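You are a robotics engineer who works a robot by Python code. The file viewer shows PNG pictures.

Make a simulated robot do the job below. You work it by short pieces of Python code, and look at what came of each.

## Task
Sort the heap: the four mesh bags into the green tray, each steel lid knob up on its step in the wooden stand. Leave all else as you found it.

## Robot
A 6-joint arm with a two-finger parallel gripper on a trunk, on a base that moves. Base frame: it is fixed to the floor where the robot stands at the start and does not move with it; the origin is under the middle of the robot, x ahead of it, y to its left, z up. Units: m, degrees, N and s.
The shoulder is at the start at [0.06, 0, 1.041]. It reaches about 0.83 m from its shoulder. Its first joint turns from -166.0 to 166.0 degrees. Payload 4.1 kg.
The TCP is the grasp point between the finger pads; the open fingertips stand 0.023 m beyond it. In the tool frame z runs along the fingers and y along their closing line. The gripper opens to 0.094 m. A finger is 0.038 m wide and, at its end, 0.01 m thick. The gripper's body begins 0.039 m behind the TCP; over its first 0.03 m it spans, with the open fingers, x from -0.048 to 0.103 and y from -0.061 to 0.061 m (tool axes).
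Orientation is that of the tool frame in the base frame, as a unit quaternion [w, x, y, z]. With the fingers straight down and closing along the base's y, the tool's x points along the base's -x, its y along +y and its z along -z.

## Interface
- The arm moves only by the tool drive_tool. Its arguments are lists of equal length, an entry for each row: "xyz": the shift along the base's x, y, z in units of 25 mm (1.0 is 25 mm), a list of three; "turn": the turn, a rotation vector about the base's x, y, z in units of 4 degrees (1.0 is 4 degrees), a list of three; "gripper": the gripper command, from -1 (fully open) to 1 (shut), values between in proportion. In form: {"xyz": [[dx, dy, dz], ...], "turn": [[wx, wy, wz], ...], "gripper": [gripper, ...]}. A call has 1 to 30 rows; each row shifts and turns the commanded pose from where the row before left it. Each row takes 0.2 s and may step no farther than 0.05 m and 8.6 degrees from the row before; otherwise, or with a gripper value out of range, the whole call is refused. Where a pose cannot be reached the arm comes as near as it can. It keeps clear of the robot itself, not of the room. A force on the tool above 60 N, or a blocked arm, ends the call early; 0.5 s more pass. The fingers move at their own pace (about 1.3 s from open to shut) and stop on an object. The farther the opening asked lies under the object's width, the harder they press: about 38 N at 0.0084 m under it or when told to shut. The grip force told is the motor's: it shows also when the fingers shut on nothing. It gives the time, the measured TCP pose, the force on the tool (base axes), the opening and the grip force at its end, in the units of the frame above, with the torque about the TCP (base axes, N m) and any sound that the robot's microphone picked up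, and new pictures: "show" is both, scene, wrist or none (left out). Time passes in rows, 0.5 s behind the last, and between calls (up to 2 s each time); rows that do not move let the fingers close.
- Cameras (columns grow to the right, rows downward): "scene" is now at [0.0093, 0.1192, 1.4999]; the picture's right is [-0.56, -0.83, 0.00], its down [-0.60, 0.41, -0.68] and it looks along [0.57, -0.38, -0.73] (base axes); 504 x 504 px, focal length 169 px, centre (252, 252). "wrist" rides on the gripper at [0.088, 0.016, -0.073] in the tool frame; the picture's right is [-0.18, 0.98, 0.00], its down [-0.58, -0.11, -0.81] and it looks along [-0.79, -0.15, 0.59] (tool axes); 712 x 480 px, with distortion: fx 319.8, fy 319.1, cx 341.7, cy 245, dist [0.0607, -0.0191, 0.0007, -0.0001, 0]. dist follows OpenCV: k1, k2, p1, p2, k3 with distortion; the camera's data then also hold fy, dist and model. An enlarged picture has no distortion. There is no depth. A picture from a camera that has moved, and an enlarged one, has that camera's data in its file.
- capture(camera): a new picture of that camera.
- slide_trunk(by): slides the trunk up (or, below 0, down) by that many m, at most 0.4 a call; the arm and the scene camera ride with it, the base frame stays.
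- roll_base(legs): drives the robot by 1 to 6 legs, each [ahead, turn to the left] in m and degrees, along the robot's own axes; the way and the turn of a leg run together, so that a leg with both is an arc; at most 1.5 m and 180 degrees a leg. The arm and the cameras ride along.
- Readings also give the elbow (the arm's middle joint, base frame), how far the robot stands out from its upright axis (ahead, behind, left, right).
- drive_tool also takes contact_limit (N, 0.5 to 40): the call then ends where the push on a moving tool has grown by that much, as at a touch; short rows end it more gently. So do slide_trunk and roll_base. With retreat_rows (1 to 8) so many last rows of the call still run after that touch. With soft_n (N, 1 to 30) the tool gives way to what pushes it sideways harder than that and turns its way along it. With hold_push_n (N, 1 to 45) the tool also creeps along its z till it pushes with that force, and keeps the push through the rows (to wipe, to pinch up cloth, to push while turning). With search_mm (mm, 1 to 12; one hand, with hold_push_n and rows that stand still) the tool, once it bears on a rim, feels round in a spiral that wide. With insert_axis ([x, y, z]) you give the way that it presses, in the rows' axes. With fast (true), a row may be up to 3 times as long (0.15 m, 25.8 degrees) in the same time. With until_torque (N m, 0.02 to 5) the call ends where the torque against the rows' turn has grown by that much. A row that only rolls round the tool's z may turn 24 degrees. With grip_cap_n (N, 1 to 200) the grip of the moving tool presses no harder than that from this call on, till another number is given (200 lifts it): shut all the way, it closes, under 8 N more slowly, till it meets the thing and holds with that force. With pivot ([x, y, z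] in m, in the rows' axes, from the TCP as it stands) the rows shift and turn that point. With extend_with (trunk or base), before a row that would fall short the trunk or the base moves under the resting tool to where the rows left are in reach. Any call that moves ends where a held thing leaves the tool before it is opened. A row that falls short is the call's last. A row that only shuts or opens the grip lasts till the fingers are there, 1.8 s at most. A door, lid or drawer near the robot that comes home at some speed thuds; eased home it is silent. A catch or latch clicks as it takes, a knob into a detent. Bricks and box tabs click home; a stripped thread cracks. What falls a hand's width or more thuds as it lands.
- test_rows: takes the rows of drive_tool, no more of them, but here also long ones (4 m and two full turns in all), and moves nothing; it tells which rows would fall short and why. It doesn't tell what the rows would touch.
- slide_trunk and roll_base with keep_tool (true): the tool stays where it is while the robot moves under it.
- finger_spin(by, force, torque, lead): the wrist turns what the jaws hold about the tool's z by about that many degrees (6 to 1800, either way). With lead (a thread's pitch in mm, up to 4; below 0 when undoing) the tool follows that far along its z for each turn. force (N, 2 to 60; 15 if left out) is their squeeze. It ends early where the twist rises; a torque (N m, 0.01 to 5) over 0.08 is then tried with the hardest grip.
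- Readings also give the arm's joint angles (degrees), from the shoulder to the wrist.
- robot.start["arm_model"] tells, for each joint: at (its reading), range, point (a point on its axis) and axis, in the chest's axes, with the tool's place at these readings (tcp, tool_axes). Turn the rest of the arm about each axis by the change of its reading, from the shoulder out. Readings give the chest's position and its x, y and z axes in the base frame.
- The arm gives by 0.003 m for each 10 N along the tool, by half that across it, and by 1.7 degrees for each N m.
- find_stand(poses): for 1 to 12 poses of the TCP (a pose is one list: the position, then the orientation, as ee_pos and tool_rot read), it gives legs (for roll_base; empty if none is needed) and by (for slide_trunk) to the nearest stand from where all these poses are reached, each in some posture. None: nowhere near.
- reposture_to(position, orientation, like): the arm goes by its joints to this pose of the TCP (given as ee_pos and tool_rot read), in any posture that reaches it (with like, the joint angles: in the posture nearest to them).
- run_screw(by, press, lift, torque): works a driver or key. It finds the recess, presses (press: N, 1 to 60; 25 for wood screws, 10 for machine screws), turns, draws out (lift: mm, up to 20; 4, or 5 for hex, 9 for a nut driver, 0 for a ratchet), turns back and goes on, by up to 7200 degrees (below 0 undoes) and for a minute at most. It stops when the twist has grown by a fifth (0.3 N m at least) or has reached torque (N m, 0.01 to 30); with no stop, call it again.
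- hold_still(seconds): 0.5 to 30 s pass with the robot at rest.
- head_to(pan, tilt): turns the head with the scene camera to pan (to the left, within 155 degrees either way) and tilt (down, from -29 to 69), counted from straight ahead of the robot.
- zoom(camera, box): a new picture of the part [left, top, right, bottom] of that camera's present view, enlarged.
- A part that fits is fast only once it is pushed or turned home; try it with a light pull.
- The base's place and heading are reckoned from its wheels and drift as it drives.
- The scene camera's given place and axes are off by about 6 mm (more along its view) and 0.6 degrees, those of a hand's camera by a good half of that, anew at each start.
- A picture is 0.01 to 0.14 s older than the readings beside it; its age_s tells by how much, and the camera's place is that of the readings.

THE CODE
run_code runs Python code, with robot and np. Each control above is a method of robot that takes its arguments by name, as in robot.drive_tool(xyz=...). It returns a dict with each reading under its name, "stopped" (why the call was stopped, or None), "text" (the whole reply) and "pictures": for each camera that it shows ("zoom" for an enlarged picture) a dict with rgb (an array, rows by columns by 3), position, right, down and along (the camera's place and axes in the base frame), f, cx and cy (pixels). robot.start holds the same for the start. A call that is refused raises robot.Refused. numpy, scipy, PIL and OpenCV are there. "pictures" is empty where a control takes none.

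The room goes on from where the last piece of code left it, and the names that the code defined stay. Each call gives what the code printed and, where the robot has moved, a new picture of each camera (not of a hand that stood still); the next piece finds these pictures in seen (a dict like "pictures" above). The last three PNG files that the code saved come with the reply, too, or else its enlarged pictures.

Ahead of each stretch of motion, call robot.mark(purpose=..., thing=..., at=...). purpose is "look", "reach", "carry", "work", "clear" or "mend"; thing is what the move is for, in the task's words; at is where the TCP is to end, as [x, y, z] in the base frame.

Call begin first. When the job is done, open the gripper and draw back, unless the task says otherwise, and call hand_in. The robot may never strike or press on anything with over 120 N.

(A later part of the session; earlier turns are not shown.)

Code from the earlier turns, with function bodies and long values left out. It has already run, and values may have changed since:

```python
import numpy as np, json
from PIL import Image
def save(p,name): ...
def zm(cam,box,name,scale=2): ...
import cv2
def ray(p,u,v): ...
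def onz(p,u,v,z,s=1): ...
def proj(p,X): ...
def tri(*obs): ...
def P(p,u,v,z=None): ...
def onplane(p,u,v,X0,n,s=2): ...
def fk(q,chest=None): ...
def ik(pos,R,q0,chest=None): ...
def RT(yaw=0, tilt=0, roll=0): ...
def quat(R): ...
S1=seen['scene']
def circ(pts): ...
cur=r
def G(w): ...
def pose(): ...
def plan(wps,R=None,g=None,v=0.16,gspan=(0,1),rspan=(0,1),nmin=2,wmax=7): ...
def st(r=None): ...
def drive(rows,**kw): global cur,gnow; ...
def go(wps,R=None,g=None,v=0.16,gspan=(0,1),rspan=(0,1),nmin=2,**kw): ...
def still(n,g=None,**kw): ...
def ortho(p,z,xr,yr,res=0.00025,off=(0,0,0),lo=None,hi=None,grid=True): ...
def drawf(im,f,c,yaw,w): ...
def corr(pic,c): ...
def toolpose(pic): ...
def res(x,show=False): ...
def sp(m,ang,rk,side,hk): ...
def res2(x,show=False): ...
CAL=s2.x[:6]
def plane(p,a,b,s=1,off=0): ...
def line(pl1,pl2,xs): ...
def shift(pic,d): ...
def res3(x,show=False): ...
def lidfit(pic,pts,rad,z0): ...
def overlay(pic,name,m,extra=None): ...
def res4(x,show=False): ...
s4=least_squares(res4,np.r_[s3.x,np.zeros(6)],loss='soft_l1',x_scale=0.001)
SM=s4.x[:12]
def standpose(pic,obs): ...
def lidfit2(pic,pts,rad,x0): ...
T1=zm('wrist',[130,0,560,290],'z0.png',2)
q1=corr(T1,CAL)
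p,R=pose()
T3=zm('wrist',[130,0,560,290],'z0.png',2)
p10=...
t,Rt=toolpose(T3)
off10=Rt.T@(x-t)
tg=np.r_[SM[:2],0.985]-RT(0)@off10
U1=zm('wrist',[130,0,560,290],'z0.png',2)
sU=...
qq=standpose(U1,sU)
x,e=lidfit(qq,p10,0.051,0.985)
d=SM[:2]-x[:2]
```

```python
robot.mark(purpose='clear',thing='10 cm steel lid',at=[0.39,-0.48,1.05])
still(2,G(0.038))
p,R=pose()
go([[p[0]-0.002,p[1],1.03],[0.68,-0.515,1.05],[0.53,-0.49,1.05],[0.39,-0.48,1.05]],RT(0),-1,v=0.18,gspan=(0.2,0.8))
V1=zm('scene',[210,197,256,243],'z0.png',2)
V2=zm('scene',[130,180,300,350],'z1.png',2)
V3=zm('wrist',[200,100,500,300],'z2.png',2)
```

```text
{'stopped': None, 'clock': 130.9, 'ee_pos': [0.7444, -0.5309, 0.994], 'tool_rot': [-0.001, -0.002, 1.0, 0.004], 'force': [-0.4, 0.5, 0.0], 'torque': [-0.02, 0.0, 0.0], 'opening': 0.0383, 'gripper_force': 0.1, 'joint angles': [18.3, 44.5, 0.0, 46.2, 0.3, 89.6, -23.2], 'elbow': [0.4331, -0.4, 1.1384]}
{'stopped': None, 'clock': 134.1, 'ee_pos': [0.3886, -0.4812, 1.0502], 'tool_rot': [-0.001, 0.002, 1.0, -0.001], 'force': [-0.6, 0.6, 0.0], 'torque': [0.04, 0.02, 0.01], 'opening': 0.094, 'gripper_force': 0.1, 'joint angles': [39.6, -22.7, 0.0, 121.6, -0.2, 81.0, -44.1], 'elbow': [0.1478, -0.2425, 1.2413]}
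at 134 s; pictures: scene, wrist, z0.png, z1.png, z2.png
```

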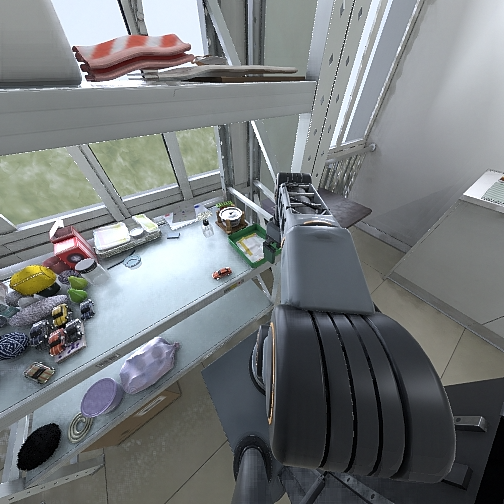

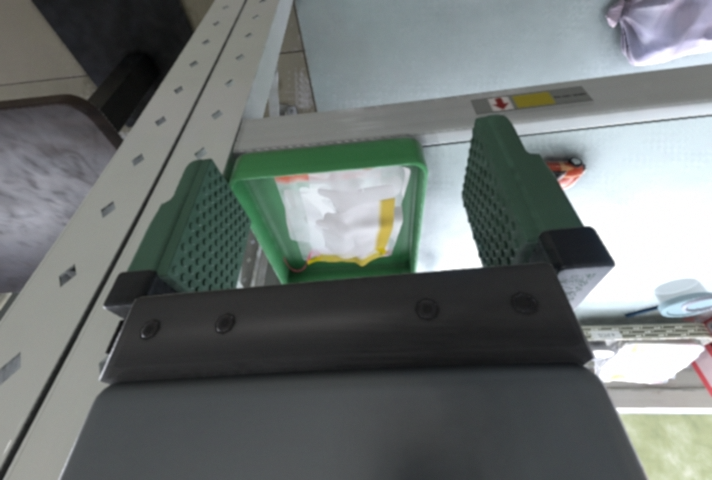

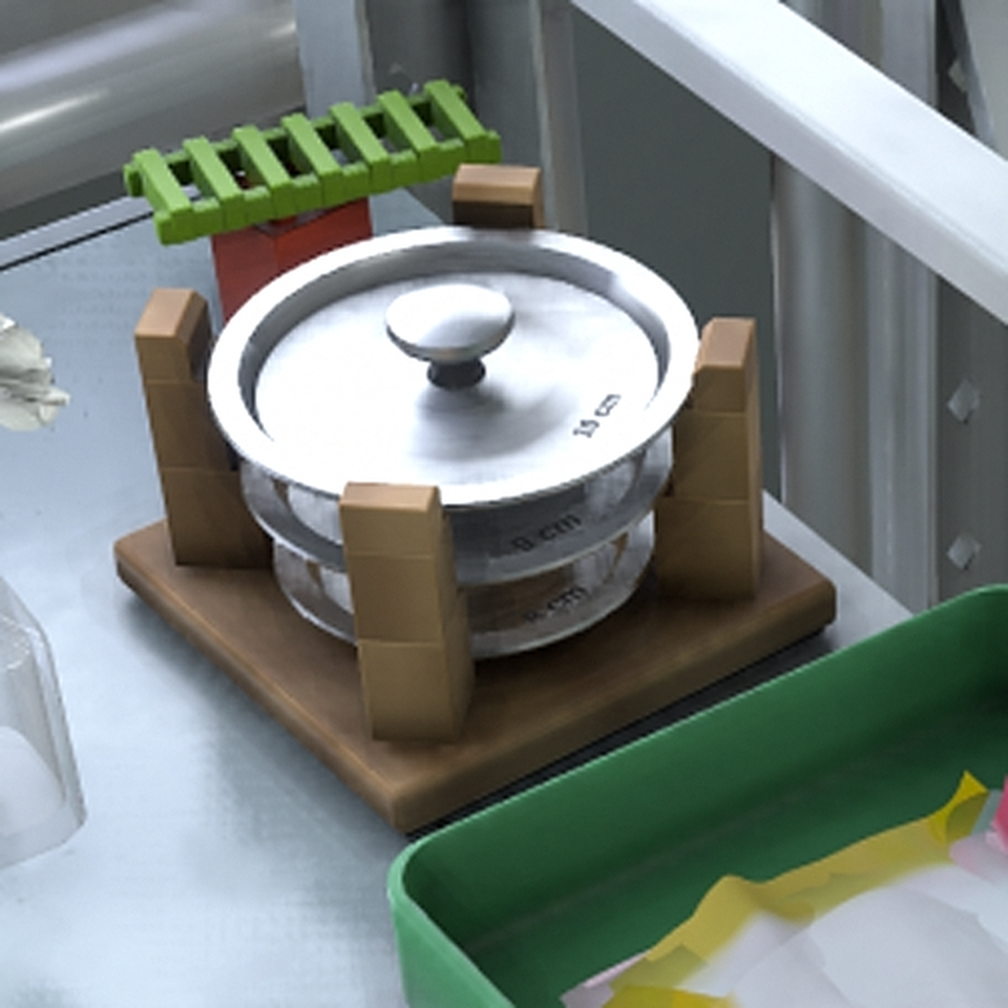

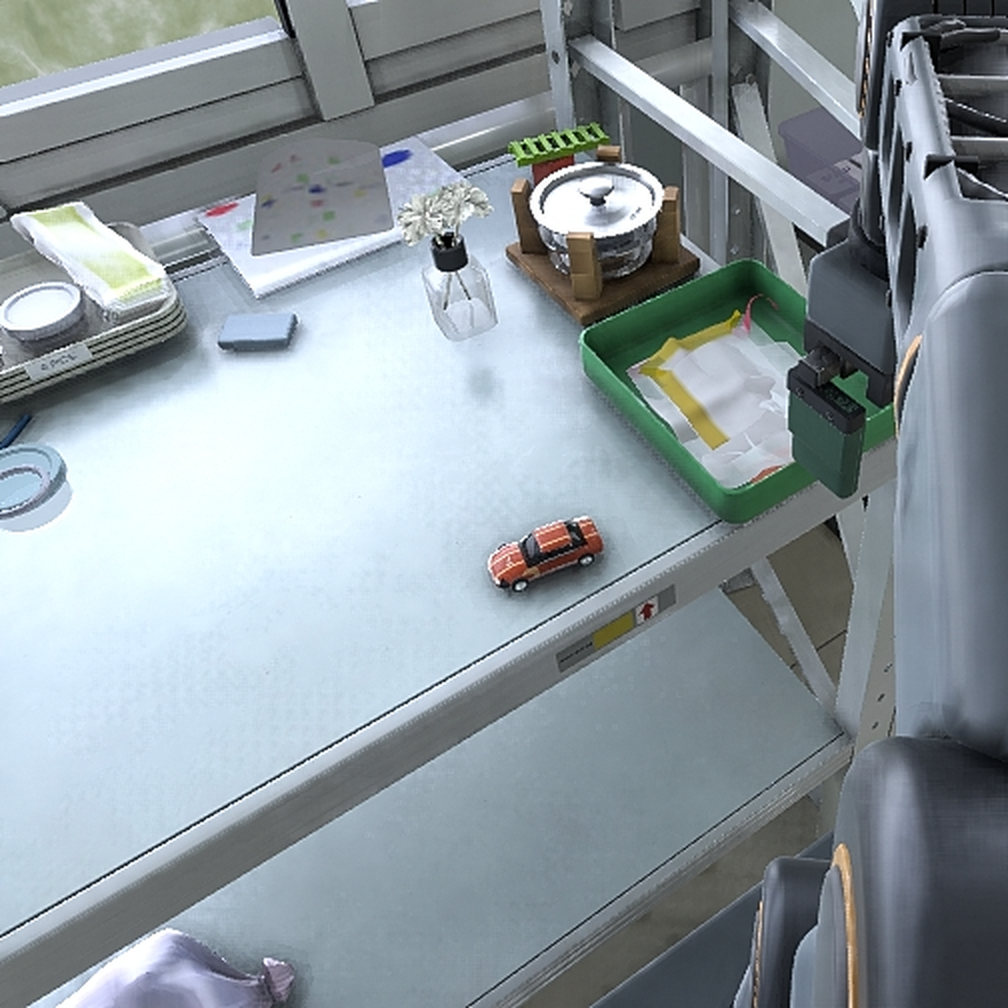

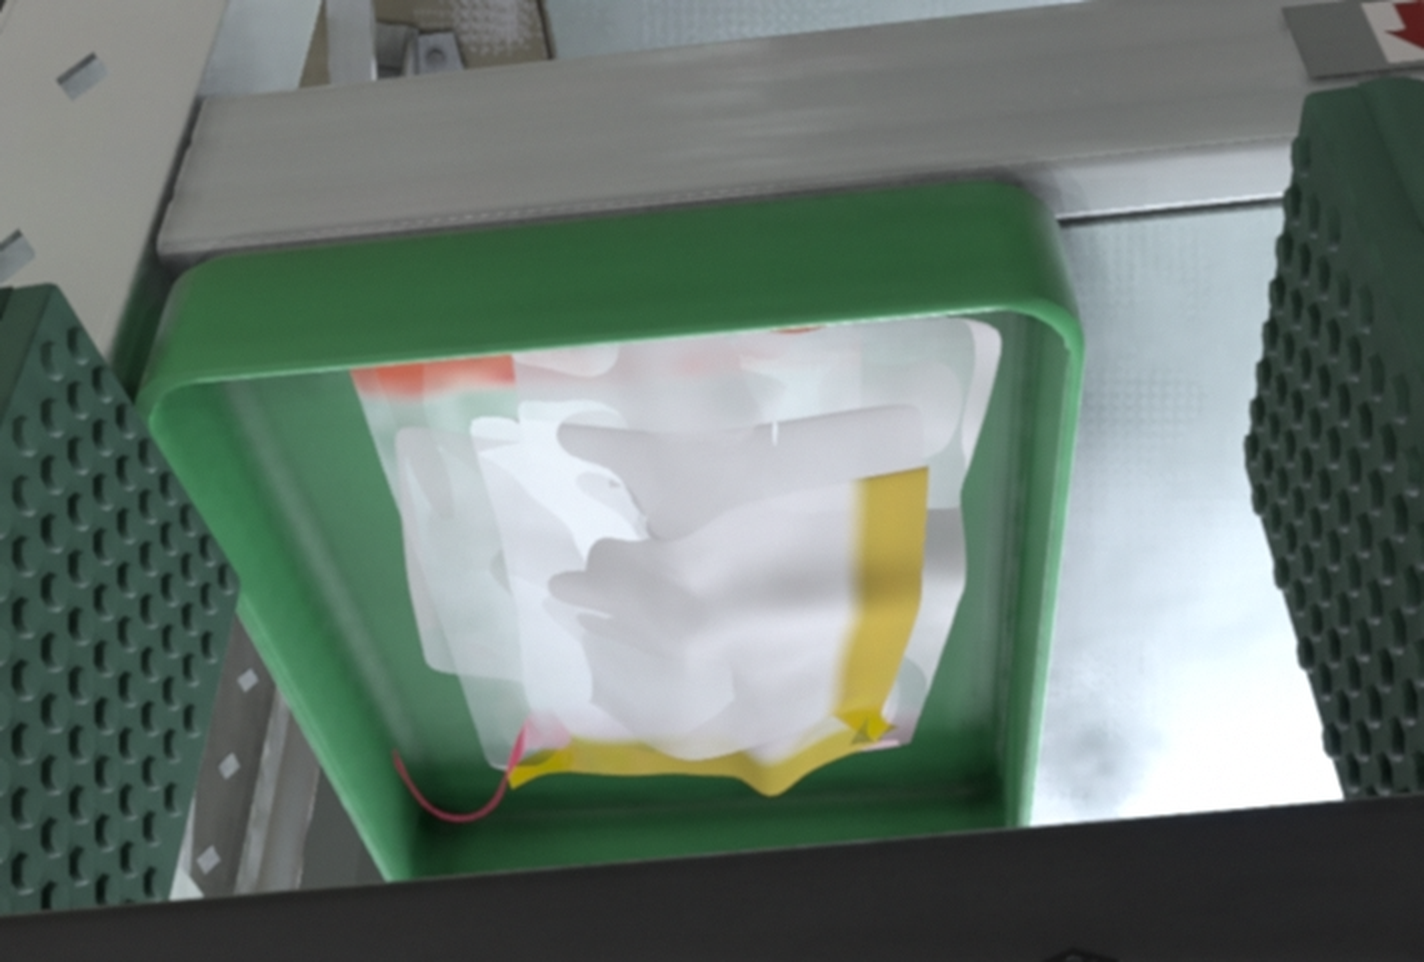

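```python
ds=s4.x[12:15];im=np.array(Image.fromarray(V1['rgb']).resize((1008,1008),Image.LANCZOS));th=np.linspace(0,2*np.pi,72)
for rad,z,c in [(0.041,SM[3]+0.007,(255,0,0)),(0.046,SM[3]+SM[9]+0.0015,(0,200,0)),(0.051,SM[3]+SM[10]+0.0015,(0,0,255))]:
    for u,v in proj(V1,np.c_[SM[0]+rad*np.cos(th),SM[1]+rad*np.sin(th),0*th+z]-ds)*2: cv2.circle(im,(int(u),int(v)),2,c,-1)
Image.fromarray(im).save('z0.png')
a=S1['rgb'][170:420,0:290];b=seen['scene']['rgb'][170:420,0:290]
Image.fromarray(np.hstack([a,b])).resize((1740,750),Image.LANCZOS).save('z1.png')
```

```text
at 134 s; pictures: z0.png, z1.png
```

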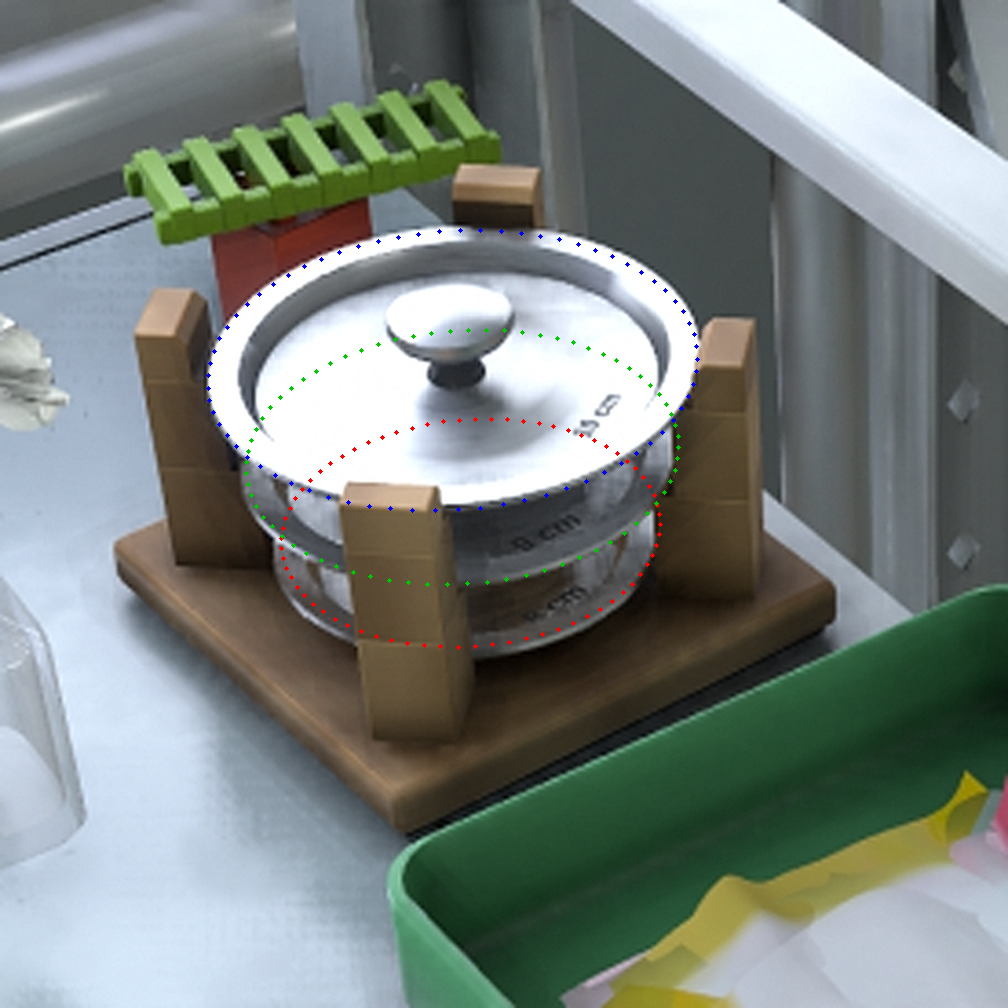

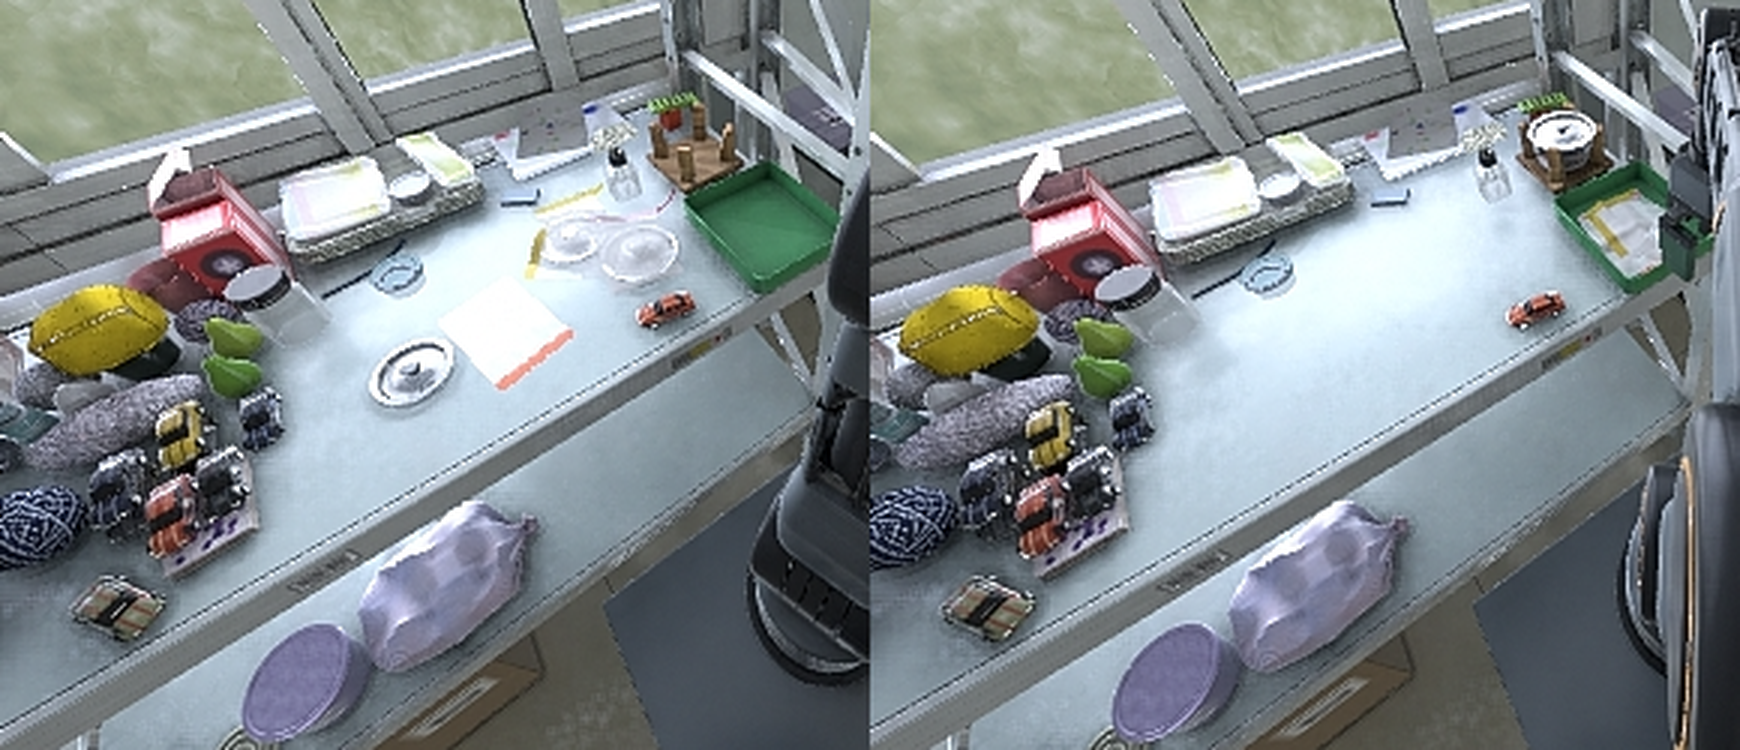

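Request:
hand_in()

```text
Handed in.
```

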